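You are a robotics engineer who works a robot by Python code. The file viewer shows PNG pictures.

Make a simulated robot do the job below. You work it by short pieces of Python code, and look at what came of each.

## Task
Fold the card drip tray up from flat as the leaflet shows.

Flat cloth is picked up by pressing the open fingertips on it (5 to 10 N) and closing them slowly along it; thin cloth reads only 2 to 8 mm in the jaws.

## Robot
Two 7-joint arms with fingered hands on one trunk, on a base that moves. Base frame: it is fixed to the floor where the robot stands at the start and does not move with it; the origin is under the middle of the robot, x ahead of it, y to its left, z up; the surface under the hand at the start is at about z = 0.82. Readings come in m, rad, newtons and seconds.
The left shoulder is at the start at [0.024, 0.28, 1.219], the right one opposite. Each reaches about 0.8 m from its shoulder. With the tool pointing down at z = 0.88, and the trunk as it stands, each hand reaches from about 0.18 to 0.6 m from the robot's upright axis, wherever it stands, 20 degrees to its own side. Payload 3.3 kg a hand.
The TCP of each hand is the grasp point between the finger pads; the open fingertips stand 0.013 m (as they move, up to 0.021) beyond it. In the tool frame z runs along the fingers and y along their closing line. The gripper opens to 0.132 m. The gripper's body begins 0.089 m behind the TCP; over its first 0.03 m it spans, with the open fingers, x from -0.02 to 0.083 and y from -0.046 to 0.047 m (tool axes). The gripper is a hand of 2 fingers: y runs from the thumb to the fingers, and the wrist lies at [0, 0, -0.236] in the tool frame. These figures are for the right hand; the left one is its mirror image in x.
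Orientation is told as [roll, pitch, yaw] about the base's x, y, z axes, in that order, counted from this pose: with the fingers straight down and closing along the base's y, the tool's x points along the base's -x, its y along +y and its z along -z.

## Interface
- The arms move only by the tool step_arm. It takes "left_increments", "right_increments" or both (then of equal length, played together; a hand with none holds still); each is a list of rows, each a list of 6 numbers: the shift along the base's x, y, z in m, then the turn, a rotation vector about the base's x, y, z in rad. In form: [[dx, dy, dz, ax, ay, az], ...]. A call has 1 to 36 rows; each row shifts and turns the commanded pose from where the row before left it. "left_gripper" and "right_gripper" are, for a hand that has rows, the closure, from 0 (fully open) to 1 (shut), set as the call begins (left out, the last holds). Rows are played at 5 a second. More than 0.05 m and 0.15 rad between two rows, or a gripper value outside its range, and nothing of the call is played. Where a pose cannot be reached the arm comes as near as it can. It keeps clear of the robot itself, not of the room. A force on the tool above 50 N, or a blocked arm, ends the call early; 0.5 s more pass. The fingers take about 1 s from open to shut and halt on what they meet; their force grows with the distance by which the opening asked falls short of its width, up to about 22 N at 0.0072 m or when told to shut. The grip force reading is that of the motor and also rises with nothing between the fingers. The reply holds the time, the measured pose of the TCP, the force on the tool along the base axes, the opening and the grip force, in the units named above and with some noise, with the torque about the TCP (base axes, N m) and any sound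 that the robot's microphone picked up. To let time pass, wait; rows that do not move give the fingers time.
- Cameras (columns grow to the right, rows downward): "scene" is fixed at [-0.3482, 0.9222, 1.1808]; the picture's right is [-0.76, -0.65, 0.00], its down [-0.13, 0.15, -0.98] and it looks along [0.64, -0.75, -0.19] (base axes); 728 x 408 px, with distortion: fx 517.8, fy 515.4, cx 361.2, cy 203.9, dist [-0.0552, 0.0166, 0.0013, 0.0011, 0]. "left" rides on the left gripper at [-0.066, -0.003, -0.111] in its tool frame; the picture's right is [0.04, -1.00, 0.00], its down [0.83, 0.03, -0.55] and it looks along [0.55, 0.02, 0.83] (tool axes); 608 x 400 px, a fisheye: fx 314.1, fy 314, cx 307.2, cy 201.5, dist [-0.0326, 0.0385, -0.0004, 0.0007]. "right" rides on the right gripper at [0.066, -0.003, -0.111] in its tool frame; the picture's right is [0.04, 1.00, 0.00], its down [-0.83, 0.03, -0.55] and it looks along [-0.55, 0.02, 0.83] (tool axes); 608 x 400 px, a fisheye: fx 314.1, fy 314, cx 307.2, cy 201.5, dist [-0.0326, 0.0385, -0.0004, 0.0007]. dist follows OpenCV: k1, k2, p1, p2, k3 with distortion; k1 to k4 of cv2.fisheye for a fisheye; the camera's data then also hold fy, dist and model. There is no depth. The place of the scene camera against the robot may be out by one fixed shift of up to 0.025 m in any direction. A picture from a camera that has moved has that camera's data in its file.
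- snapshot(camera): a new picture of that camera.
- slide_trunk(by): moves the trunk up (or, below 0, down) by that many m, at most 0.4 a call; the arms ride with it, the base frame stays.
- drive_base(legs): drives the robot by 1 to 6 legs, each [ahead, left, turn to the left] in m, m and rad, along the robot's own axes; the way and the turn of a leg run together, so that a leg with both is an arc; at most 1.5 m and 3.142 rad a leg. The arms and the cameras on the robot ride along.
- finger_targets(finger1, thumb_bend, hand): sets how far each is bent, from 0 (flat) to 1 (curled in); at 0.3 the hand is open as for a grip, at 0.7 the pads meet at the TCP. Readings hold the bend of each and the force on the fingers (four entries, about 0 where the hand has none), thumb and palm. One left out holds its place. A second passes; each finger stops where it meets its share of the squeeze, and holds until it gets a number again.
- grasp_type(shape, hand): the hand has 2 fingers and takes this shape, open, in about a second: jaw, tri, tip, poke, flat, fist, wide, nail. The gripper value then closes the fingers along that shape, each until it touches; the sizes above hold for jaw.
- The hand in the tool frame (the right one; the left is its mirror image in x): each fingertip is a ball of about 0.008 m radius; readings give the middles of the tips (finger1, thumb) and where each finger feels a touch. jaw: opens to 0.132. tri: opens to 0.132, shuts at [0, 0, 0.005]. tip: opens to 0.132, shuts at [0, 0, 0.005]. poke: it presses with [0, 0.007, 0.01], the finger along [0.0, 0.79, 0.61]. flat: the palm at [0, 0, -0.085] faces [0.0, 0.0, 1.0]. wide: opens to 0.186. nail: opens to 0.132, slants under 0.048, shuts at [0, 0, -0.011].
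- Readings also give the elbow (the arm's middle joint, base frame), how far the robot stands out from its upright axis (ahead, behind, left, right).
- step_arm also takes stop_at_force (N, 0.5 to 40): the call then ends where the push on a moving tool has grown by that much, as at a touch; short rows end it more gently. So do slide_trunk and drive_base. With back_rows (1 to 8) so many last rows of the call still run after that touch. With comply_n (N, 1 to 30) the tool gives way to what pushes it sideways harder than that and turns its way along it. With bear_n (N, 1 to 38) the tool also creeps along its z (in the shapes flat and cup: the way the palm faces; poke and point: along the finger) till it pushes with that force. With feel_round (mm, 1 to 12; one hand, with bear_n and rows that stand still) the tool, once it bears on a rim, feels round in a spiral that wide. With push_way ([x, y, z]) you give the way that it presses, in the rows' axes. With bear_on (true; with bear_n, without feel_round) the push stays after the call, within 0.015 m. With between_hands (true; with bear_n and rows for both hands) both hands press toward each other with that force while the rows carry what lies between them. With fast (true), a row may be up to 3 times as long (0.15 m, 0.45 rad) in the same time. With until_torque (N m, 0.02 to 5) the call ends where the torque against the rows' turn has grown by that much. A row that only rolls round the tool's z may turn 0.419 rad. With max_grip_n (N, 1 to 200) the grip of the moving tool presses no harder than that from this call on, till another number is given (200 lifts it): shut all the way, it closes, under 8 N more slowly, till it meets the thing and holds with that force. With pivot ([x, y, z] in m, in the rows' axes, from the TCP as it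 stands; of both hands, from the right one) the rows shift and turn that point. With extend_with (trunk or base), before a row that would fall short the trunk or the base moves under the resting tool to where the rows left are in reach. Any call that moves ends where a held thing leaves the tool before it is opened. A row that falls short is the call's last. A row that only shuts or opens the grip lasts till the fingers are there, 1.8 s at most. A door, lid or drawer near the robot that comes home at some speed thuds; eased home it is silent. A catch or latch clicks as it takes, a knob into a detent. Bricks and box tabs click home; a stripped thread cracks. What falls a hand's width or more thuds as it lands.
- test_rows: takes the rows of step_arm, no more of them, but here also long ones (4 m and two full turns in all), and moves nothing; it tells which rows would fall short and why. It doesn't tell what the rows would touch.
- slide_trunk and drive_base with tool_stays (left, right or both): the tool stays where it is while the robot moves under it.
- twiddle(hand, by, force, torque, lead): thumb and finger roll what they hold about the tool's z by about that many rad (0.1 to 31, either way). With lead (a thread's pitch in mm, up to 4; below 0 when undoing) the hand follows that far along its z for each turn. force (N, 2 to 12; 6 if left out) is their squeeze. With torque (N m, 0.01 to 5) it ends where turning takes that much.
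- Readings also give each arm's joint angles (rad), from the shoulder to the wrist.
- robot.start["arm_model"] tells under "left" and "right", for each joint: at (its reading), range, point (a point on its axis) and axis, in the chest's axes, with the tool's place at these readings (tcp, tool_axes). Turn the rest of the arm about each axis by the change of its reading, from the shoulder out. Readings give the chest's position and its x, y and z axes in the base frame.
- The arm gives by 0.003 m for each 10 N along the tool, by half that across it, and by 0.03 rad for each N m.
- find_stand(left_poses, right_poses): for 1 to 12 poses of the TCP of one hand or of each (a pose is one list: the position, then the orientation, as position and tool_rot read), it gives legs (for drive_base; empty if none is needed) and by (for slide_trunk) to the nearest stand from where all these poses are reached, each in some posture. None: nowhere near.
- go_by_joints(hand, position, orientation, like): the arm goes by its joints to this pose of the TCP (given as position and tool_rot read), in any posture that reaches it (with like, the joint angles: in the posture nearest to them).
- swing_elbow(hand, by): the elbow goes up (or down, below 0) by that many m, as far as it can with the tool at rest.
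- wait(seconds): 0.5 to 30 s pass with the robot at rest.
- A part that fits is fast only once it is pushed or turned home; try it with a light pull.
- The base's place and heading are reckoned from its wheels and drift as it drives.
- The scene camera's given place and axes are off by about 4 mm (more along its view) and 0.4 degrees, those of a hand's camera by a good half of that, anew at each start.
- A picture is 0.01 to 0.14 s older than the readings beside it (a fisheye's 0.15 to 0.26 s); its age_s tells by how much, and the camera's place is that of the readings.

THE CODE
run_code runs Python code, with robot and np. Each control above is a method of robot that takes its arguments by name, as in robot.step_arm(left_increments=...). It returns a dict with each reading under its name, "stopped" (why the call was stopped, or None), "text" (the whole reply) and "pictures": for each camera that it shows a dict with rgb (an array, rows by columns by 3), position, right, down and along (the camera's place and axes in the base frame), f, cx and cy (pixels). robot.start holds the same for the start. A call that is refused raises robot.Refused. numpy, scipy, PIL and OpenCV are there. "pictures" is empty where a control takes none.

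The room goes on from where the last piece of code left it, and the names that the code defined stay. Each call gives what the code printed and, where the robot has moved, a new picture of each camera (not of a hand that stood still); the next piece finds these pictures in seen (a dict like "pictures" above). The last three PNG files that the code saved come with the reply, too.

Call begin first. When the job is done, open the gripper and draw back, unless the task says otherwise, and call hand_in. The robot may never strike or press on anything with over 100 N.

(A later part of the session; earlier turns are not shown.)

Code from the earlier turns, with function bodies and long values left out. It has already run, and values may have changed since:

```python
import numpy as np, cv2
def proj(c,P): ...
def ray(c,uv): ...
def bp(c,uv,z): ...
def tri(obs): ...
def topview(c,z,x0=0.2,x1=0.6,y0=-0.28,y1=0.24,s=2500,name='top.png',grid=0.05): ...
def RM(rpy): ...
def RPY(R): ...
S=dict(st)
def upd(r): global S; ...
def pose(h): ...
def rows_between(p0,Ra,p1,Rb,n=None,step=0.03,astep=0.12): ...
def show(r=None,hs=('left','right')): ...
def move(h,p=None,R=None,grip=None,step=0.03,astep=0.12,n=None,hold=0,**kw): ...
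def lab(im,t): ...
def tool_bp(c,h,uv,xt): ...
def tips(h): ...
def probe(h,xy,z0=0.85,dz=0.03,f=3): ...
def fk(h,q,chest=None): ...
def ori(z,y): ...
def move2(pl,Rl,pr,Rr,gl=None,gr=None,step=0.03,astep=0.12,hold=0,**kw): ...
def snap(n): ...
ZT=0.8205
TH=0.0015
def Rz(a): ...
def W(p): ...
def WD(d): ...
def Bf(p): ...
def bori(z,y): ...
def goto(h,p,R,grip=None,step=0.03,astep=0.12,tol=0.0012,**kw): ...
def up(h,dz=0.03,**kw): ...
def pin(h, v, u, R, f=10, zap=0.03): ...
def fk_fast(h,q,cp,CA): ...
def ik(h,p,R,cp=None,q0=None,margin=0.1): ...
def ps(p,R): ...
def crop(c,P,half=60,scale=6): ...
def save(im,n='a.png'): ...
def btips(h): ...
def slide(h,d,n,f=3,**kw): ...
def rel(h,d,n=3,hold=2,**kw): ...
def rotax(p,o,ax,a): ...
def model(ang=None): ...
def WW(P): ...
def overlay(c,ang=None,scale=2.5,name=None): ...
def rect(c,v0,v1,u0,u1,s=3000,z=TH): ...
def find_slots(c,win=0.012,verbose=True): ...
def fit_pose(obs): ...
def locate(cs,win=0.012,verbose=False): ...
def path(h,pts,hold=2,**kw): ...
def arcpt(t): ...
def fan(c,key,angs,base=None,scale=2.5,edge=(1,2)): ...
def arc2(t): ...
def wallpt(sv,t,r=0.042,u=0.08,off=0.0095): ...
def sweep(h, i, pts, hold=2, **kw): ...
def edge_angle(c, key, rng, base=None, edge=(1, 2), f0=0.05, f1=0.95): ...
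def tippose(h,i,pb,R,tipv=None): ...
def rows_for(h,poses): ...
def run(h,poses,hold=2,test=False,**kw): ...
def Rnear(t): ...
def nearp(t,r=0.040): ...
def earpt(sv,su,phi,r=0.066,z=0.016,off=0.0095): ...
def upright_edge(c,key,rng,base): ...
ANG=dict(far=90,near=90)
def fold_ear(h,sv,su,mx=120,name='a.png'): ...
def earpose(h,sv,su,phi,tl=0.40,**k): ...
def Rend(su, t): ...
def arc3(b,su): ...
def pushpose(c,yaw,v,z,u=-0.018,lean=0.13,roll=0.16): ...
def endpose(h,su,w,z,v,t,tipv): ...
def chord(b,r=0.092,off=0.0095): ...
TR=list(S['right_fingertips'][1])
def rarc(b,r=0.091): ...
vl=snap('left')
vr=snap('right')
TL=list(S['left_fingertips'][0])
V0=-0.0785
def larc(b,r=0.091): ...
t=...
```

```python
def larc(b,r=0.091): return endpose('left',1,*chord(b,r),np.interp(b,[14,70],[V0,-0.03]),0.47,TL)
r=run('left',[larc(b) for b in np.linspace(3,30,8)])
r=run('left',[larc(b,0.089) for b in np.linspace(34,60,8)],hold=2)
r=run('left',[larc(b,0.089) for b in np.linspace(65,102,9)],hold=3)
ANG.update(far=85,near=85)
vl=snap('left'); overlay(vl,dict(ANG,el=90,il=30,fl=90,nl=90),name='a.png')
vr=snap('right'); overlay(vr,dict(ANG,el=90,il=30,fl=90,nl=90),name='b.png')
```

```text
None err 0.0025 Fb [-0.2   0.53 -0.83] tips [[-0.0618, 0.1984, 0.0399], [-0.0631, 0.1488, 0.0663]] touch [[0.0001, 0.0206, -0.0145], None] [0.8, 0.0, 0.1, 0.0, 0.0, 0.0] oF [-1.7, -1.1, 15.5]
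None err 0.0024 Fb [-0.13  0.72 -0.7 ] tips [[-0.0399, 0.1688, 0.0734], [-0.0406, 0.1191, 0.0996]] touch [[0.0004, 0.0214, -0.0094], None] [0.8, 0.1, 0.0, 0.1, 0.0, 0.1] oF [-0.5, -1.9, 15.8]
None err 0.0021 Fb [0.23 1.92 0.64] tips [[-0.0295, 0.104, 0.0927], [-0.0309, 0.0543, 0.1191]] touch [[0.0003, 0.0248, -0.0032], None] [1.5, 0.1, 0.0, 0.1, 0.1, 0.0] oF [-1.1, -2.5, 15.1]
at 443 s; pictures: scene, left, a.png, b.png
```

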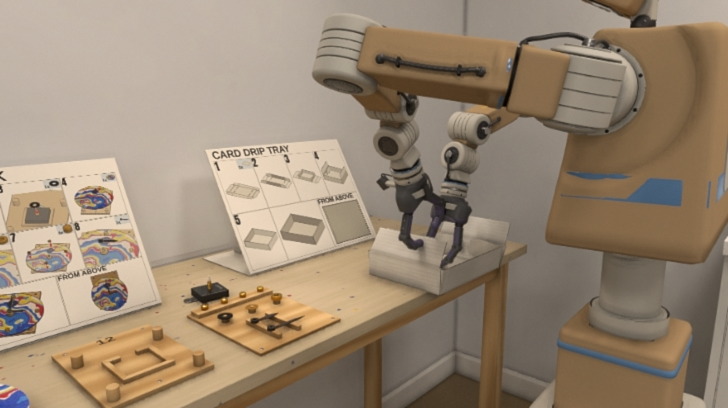

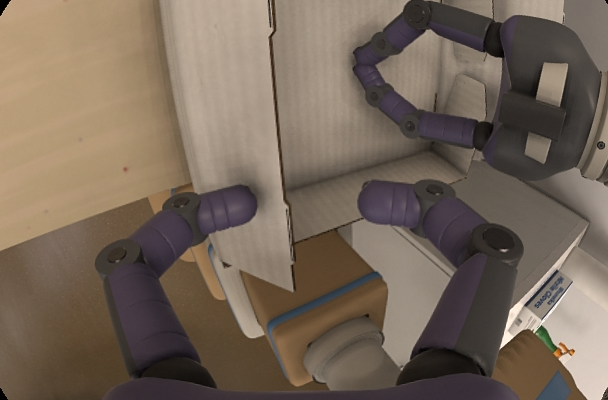

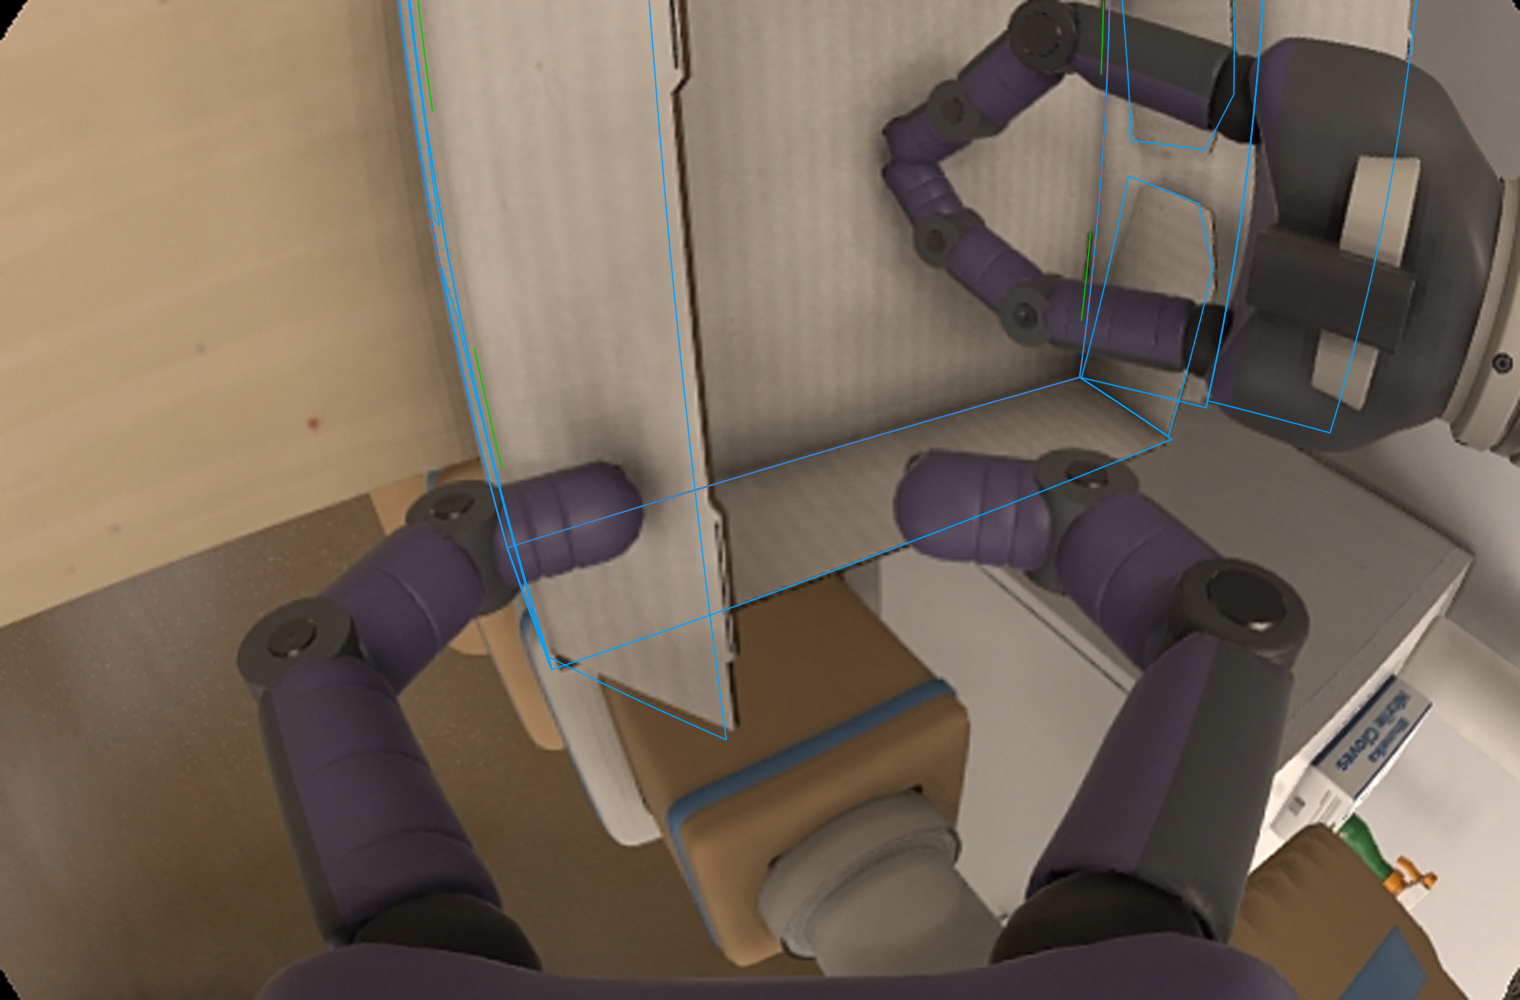

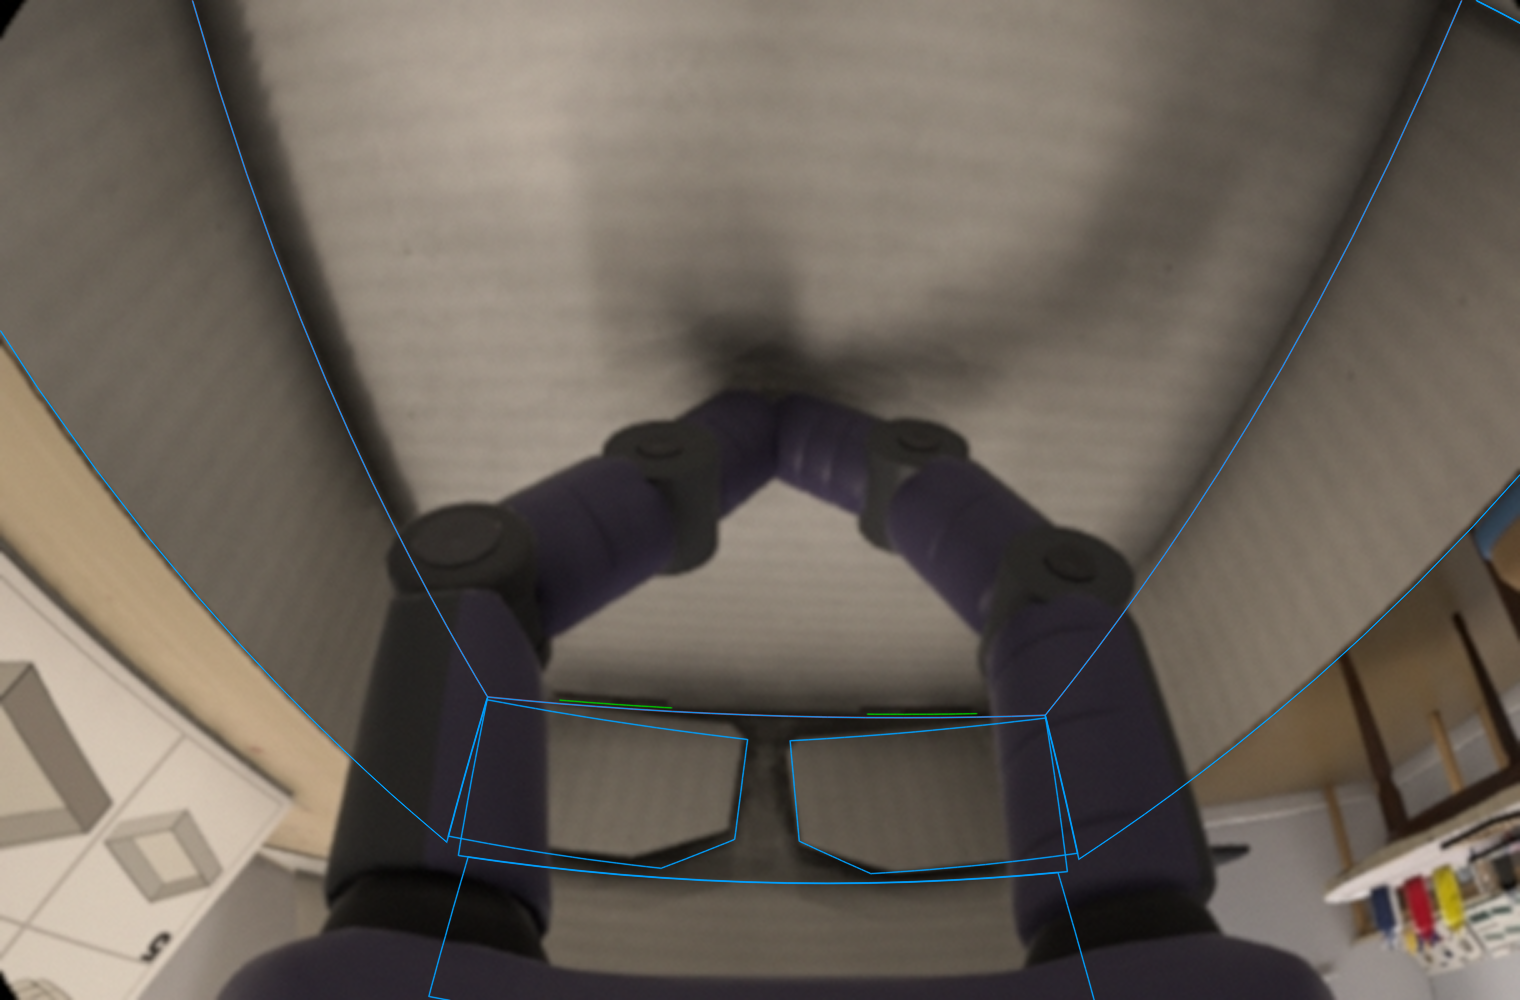

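```python
r=run('left',[larc(b,0.089) for b in np.linspace(92,45,6)],hold=1)
r=run('left',[endpose('left',1,0.095,0.07,-0.02,0.47,TL),endpose('left',1,0.10,0.12,-0.01,0.47,TL)],hold=1)
upd(robot.grasp_type(shape='jaw',hand='left')); upd(robot.step_arm(left_increments=[[0]*6]*6,left_gripper=0.70)); print(S['left_fingertips'])
TL=list(S['left_fingertips'][0])
vl=snap('left'); overlay(vl,dict(ANG,el=58,il=10),name='a.png')
SP=np.array([-0.001,0.0535])
def flappt(psi,r=0.038,off=0.0095):
    t=np.radians(psi); return SP+r*np.array([-np.sin(t),np.cos(t)])+off*np.array([np.cos(t),np.sin(t)])
def lb(wz,t=0.5,v=0.0): return endpose('left',1,wz[0],wz[1],v,t,TL)
r=run('left',[lb((0.085,0.075)),lb(chord(52,0.089))]+[lb(chord(b,0.089)) for b in np.linspace(60,100,7)],hold=2)
r=run('left',[lb(flappt(p)) for p in np.linspace(35,70,6)],hold=3)
vl=snap('left'); overlay(vl,dict(ANG,el=90,il=70,fl=90,nl=90),name='b.png')
vr=snap('right'); overlay(vr,dict(ANG,el=90,il=70,fl=90,nl=90),name='c.png')
```

```text
None err 0.0021 Fb [-0.1   0.09  0.  ] tips [[-0.0503, 0.1838, 0.0565], [-0.0509, 0.1341, 0.0829]] touch None [0.0, 0.1, 0.0, 0.0, 0.1, 0.0] oF [-0.8, -1.2, 15.4]
None err 0.0009 Fb [ 0.59  0.13 -0.3 ] tips [[-0.0098, 0.2147, 0.1206], [-0.0111, 0.165, 0.1468]] touch None [0.0, 0.0, 0.1, 0.0, 0.1, 0.0] oF [-1.1, -1.6, 15.9]
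[[-0.0008, 0.0277, 0.0054], [0.0004, -0.0291, 0.0039]]
None err 0.0022 Fb [0.23 1.77 0.04] tips [[-0.0022, 0.1089, 0.0921], [-0.0024, 0.0586, 0.1206]] touch [[-0.0002, 0.0272, 0.013], None] [1.5, 0.0, 0.0, 0.0, 0.1, 0.0] oF [-1.3, -1.3, 16.1]
None err 0.0010 Fb [0.2  0.93 1.27] tips [[0.0007, 0.0802, 0.0765], [-0.0003, 0.0321, 0.1041]] touch [[-0.0006, 0.0243, 0.0146], None] [1.8, 0.1, 0.1, 0.0, 0.0, 0.0] oF [-0.4, 0.2, 14.5]
at 456 s; pictures: scene, left, a.png, b.png, c.png
```

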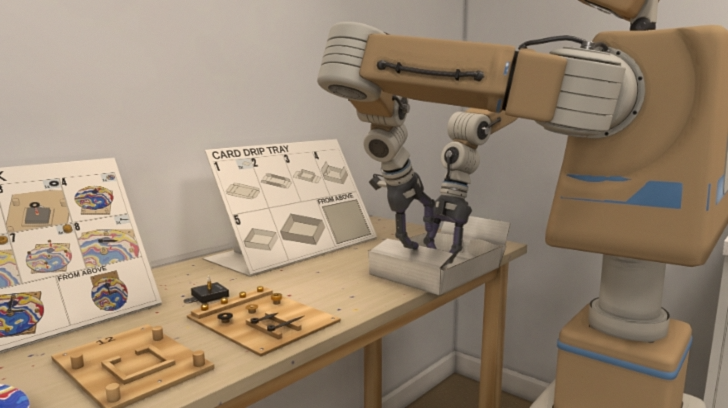

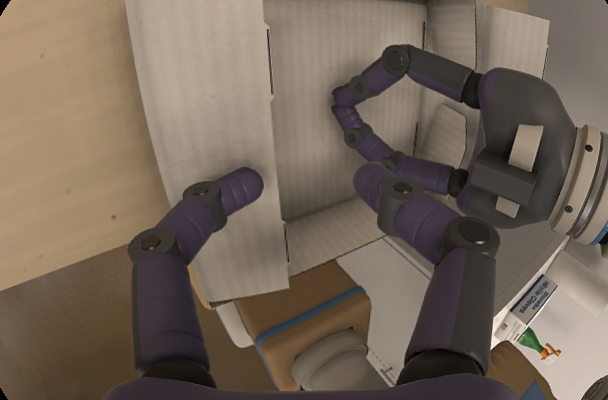

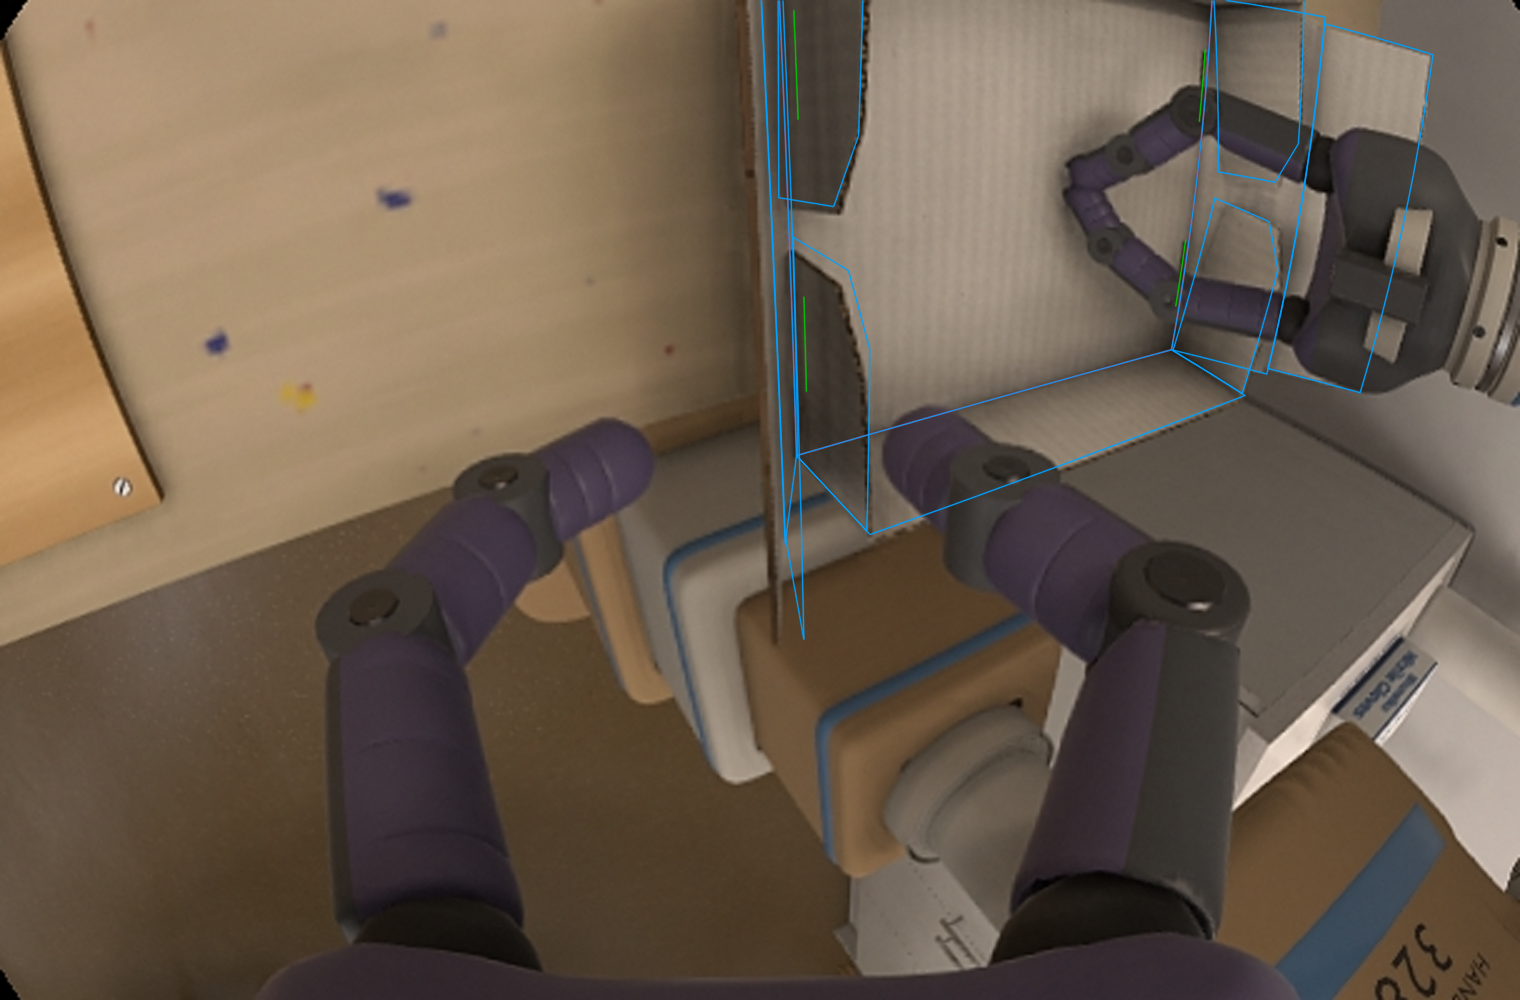

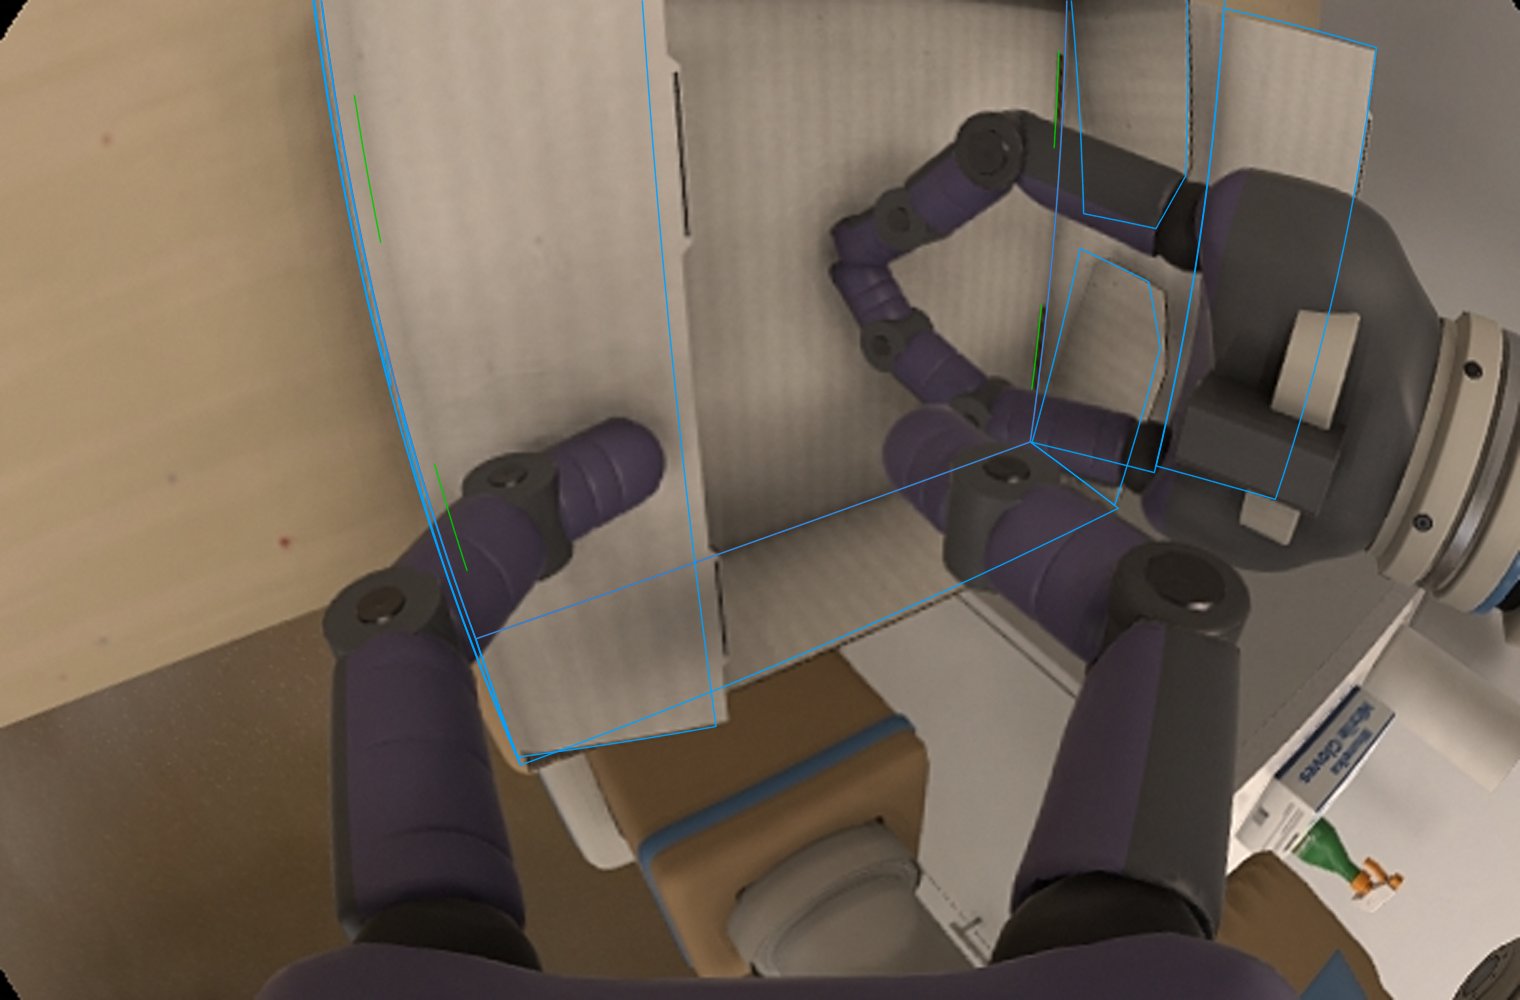

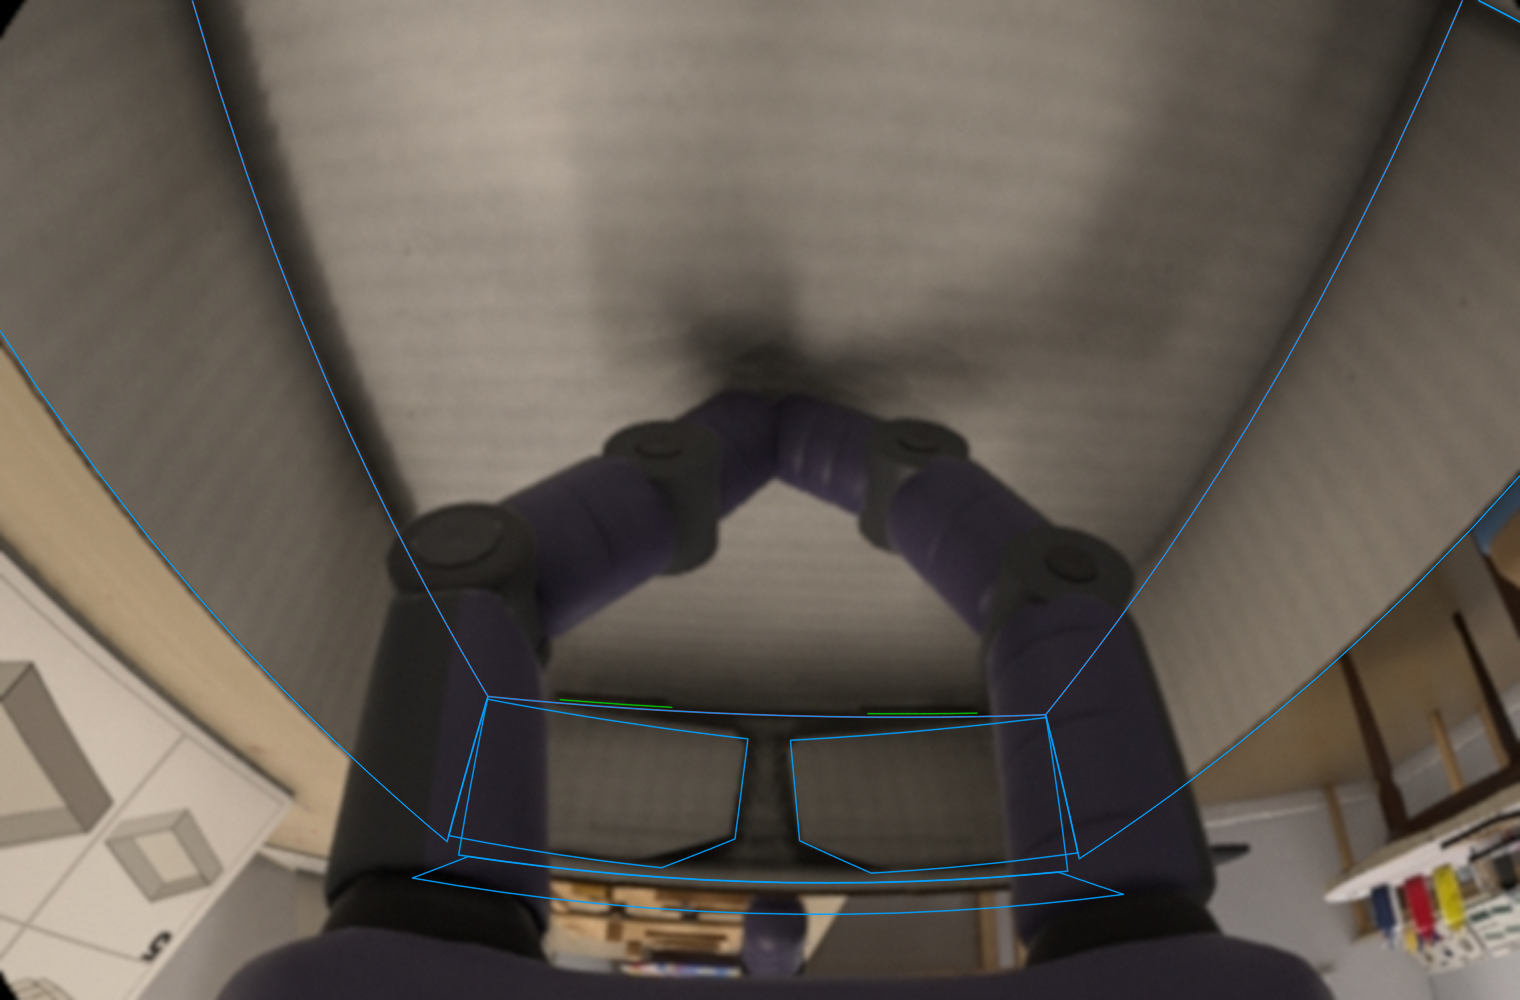

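```python
r=run('left',[lb(flappt(p),t=np.interp(p,[70,110],[0.5,0.35])) for p in np.linspace(76,100,5)],hold=3)
vl=snap('left'); overlay(vl,dict(ANG,el=90,il=105,fl=90,nl=90),name='a.png')
vr=snap('right'); overlay(vr,dict(ANG,el=90,il=105,fl=90,nl=90),name='b.png')
vs=snap('scene'); save(crop(vs,W([0,0.1,0.04]),90,6),'c.png')
```

```text
None err 0.0008 Fb [0.31 0.4  1.51] tips [[-0.0008, 0.074, 0.0564], [-0.002, 0.0218, 0.0789]] touch [[-0.001, 0.03, 0.0126], None] [1.4, 0.2, 0.1, 0.0, 0.1, 0.1] oF [-0.3, -0.3, 14.4]
at 458 s; pictures: scene, left, a.png, b.png, c.png
```

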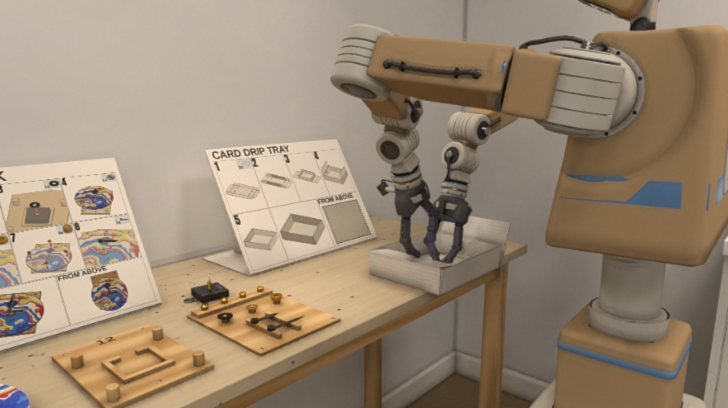

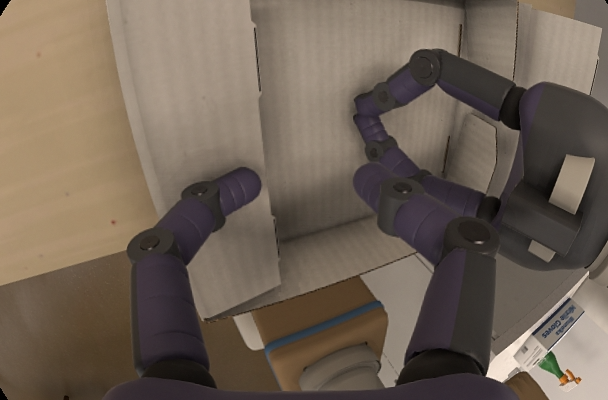

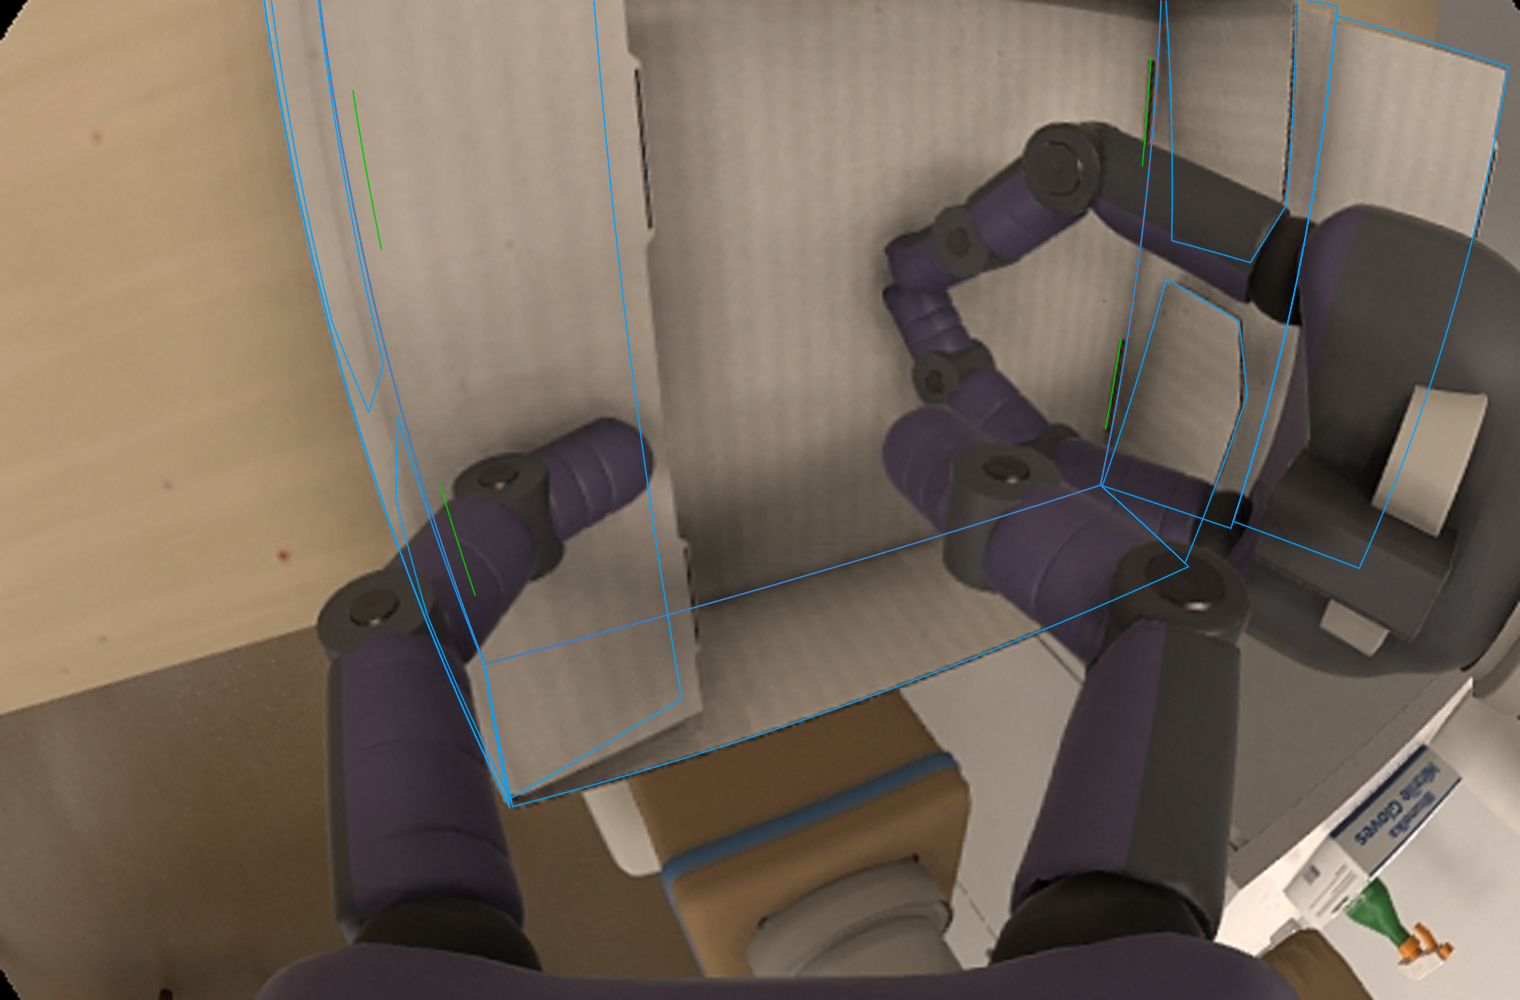

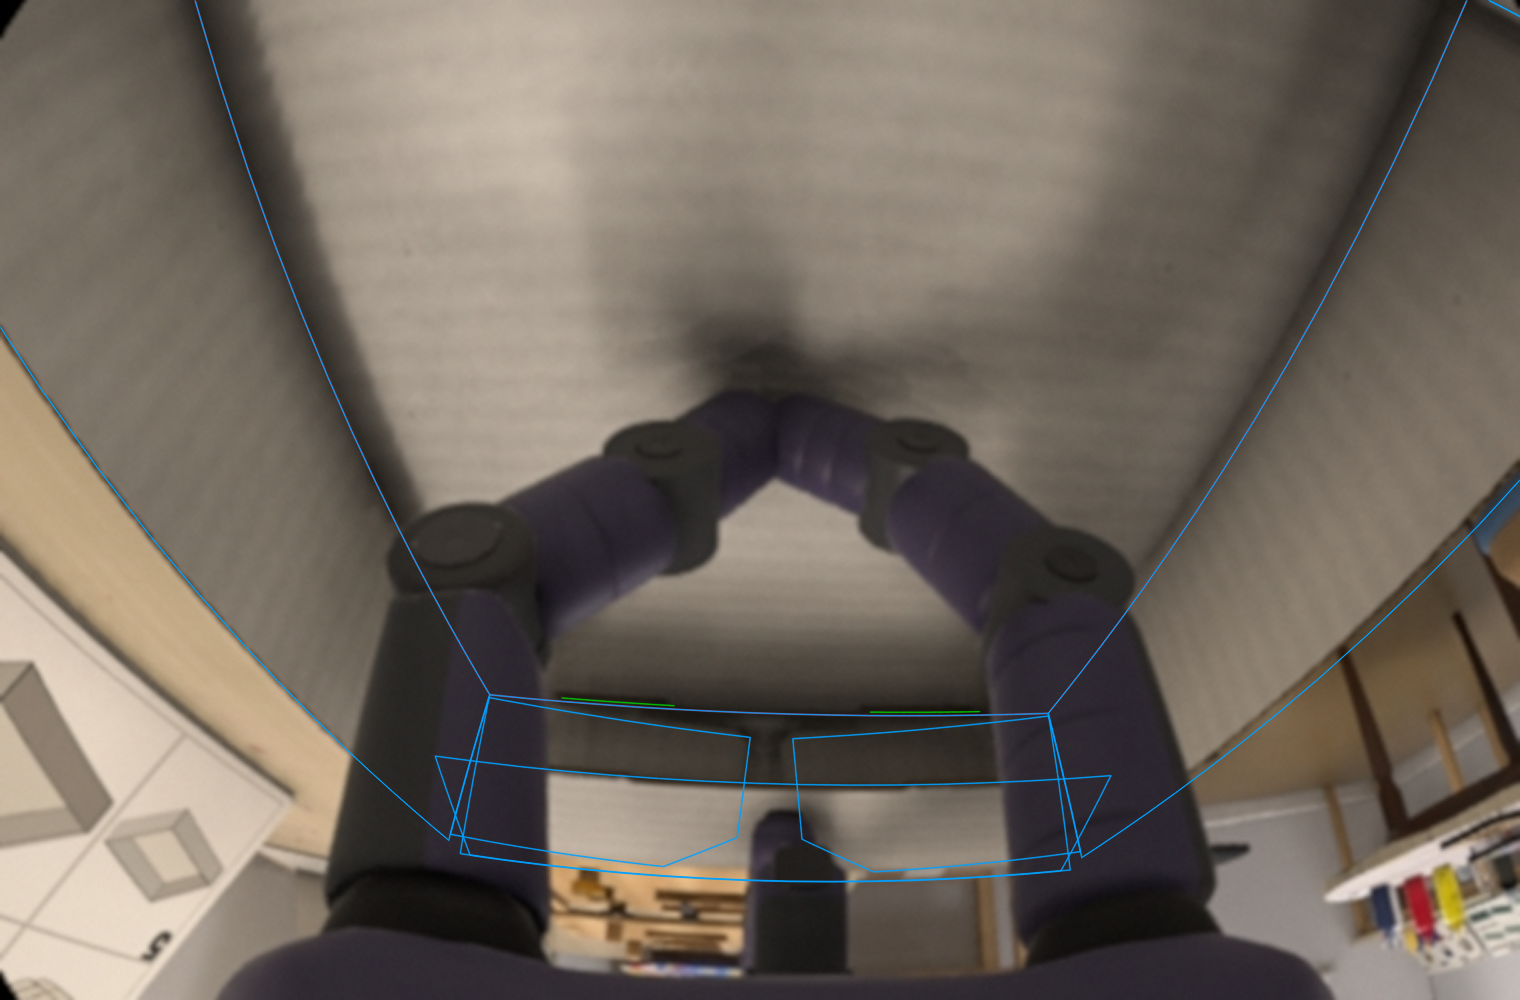

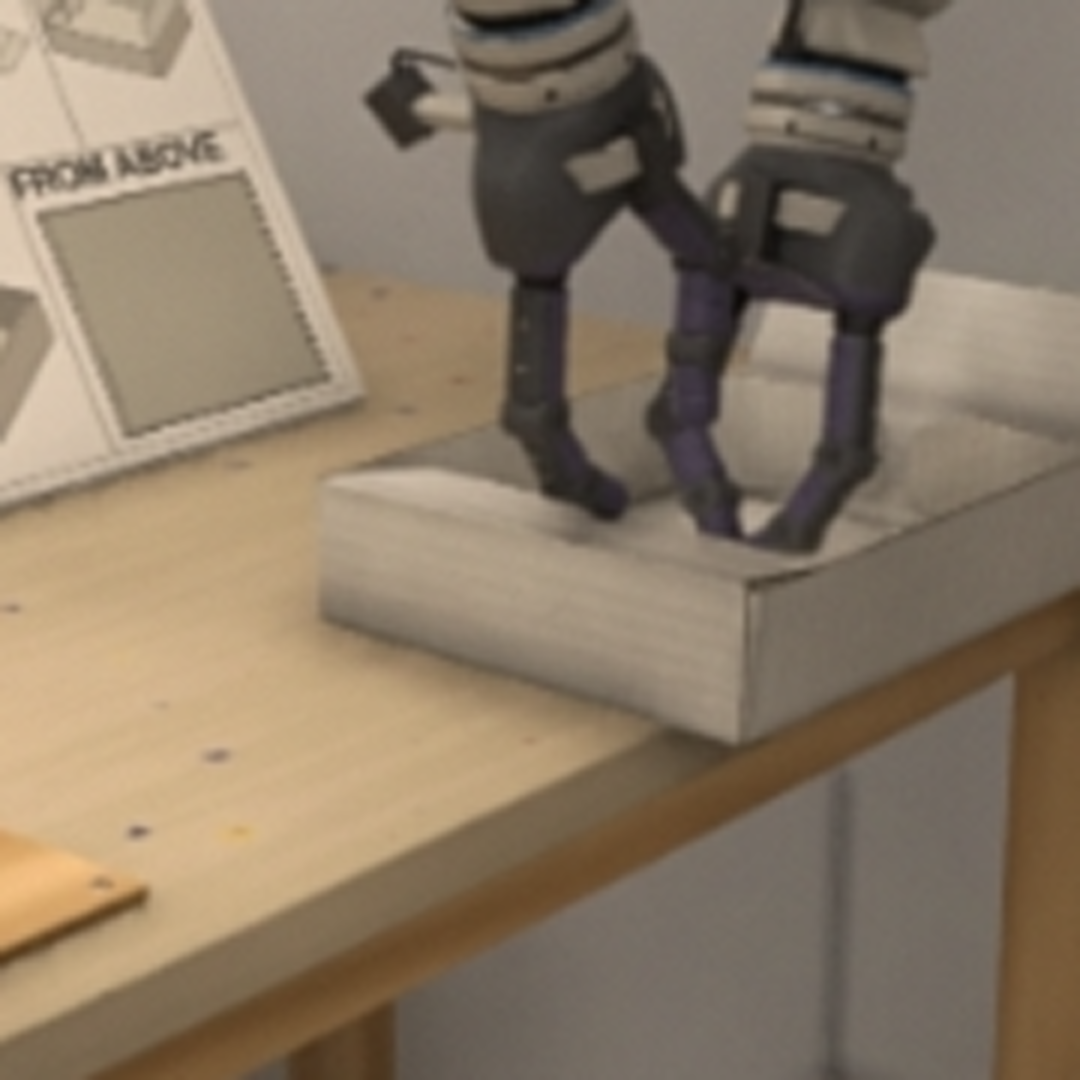

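```python
r=run('left',[lb(flappt(p,r=0.040),t=np.interp(p,[100,122],[0.39,0.25])) for p in np.linspace(105,122,4)],hold=3)
vl=snap('left'); overlay(vl,dict(ANG,el=90,il=125,fl=90,nl=90),name='a.png')
r=run('left',[lb(flappt(p,r=0.040),t=np.interp(p,[70,122],[0.5,0.25])) for p in np.linspace(112,60,6)]+[lb((-0.02,0.11)),lb((0.02,0.13))],hold=4)
vl=snap('left'); overlay(vl,dict(ANG,el=60,il=85),name='b.png')
vs=snap('scene'); save(crop(vs,W([0,0.1,0.04]),90,6),'c.png')
```

```text
None err 0.0013 Fb [ 0.5  -0.2   1.41] tips [[-0.0005, 0.0725, 0.0407], [-0.0008, 0.0185, 0.0564]] touch [[0.0015, 0.0337, 0.0096], None] [1.6, 0.0, 0.1, 0.0, 0.0, 0.0] oF [-1.4, -0.1, 15.7]
None err 0.0010 Fb [-0.38  0.29  0.04] tips [[-0.0008, 0.136, 0.1298], [-0.0004, 0.0851, 0.1578]] touch None [0.1, 0.0, 0.0, 0.1, 0.1, 0.0] oF [-1.6, -0.5, 15.4]
at 462 s; pictures: scene, left, a.png, b.png, c.png
```

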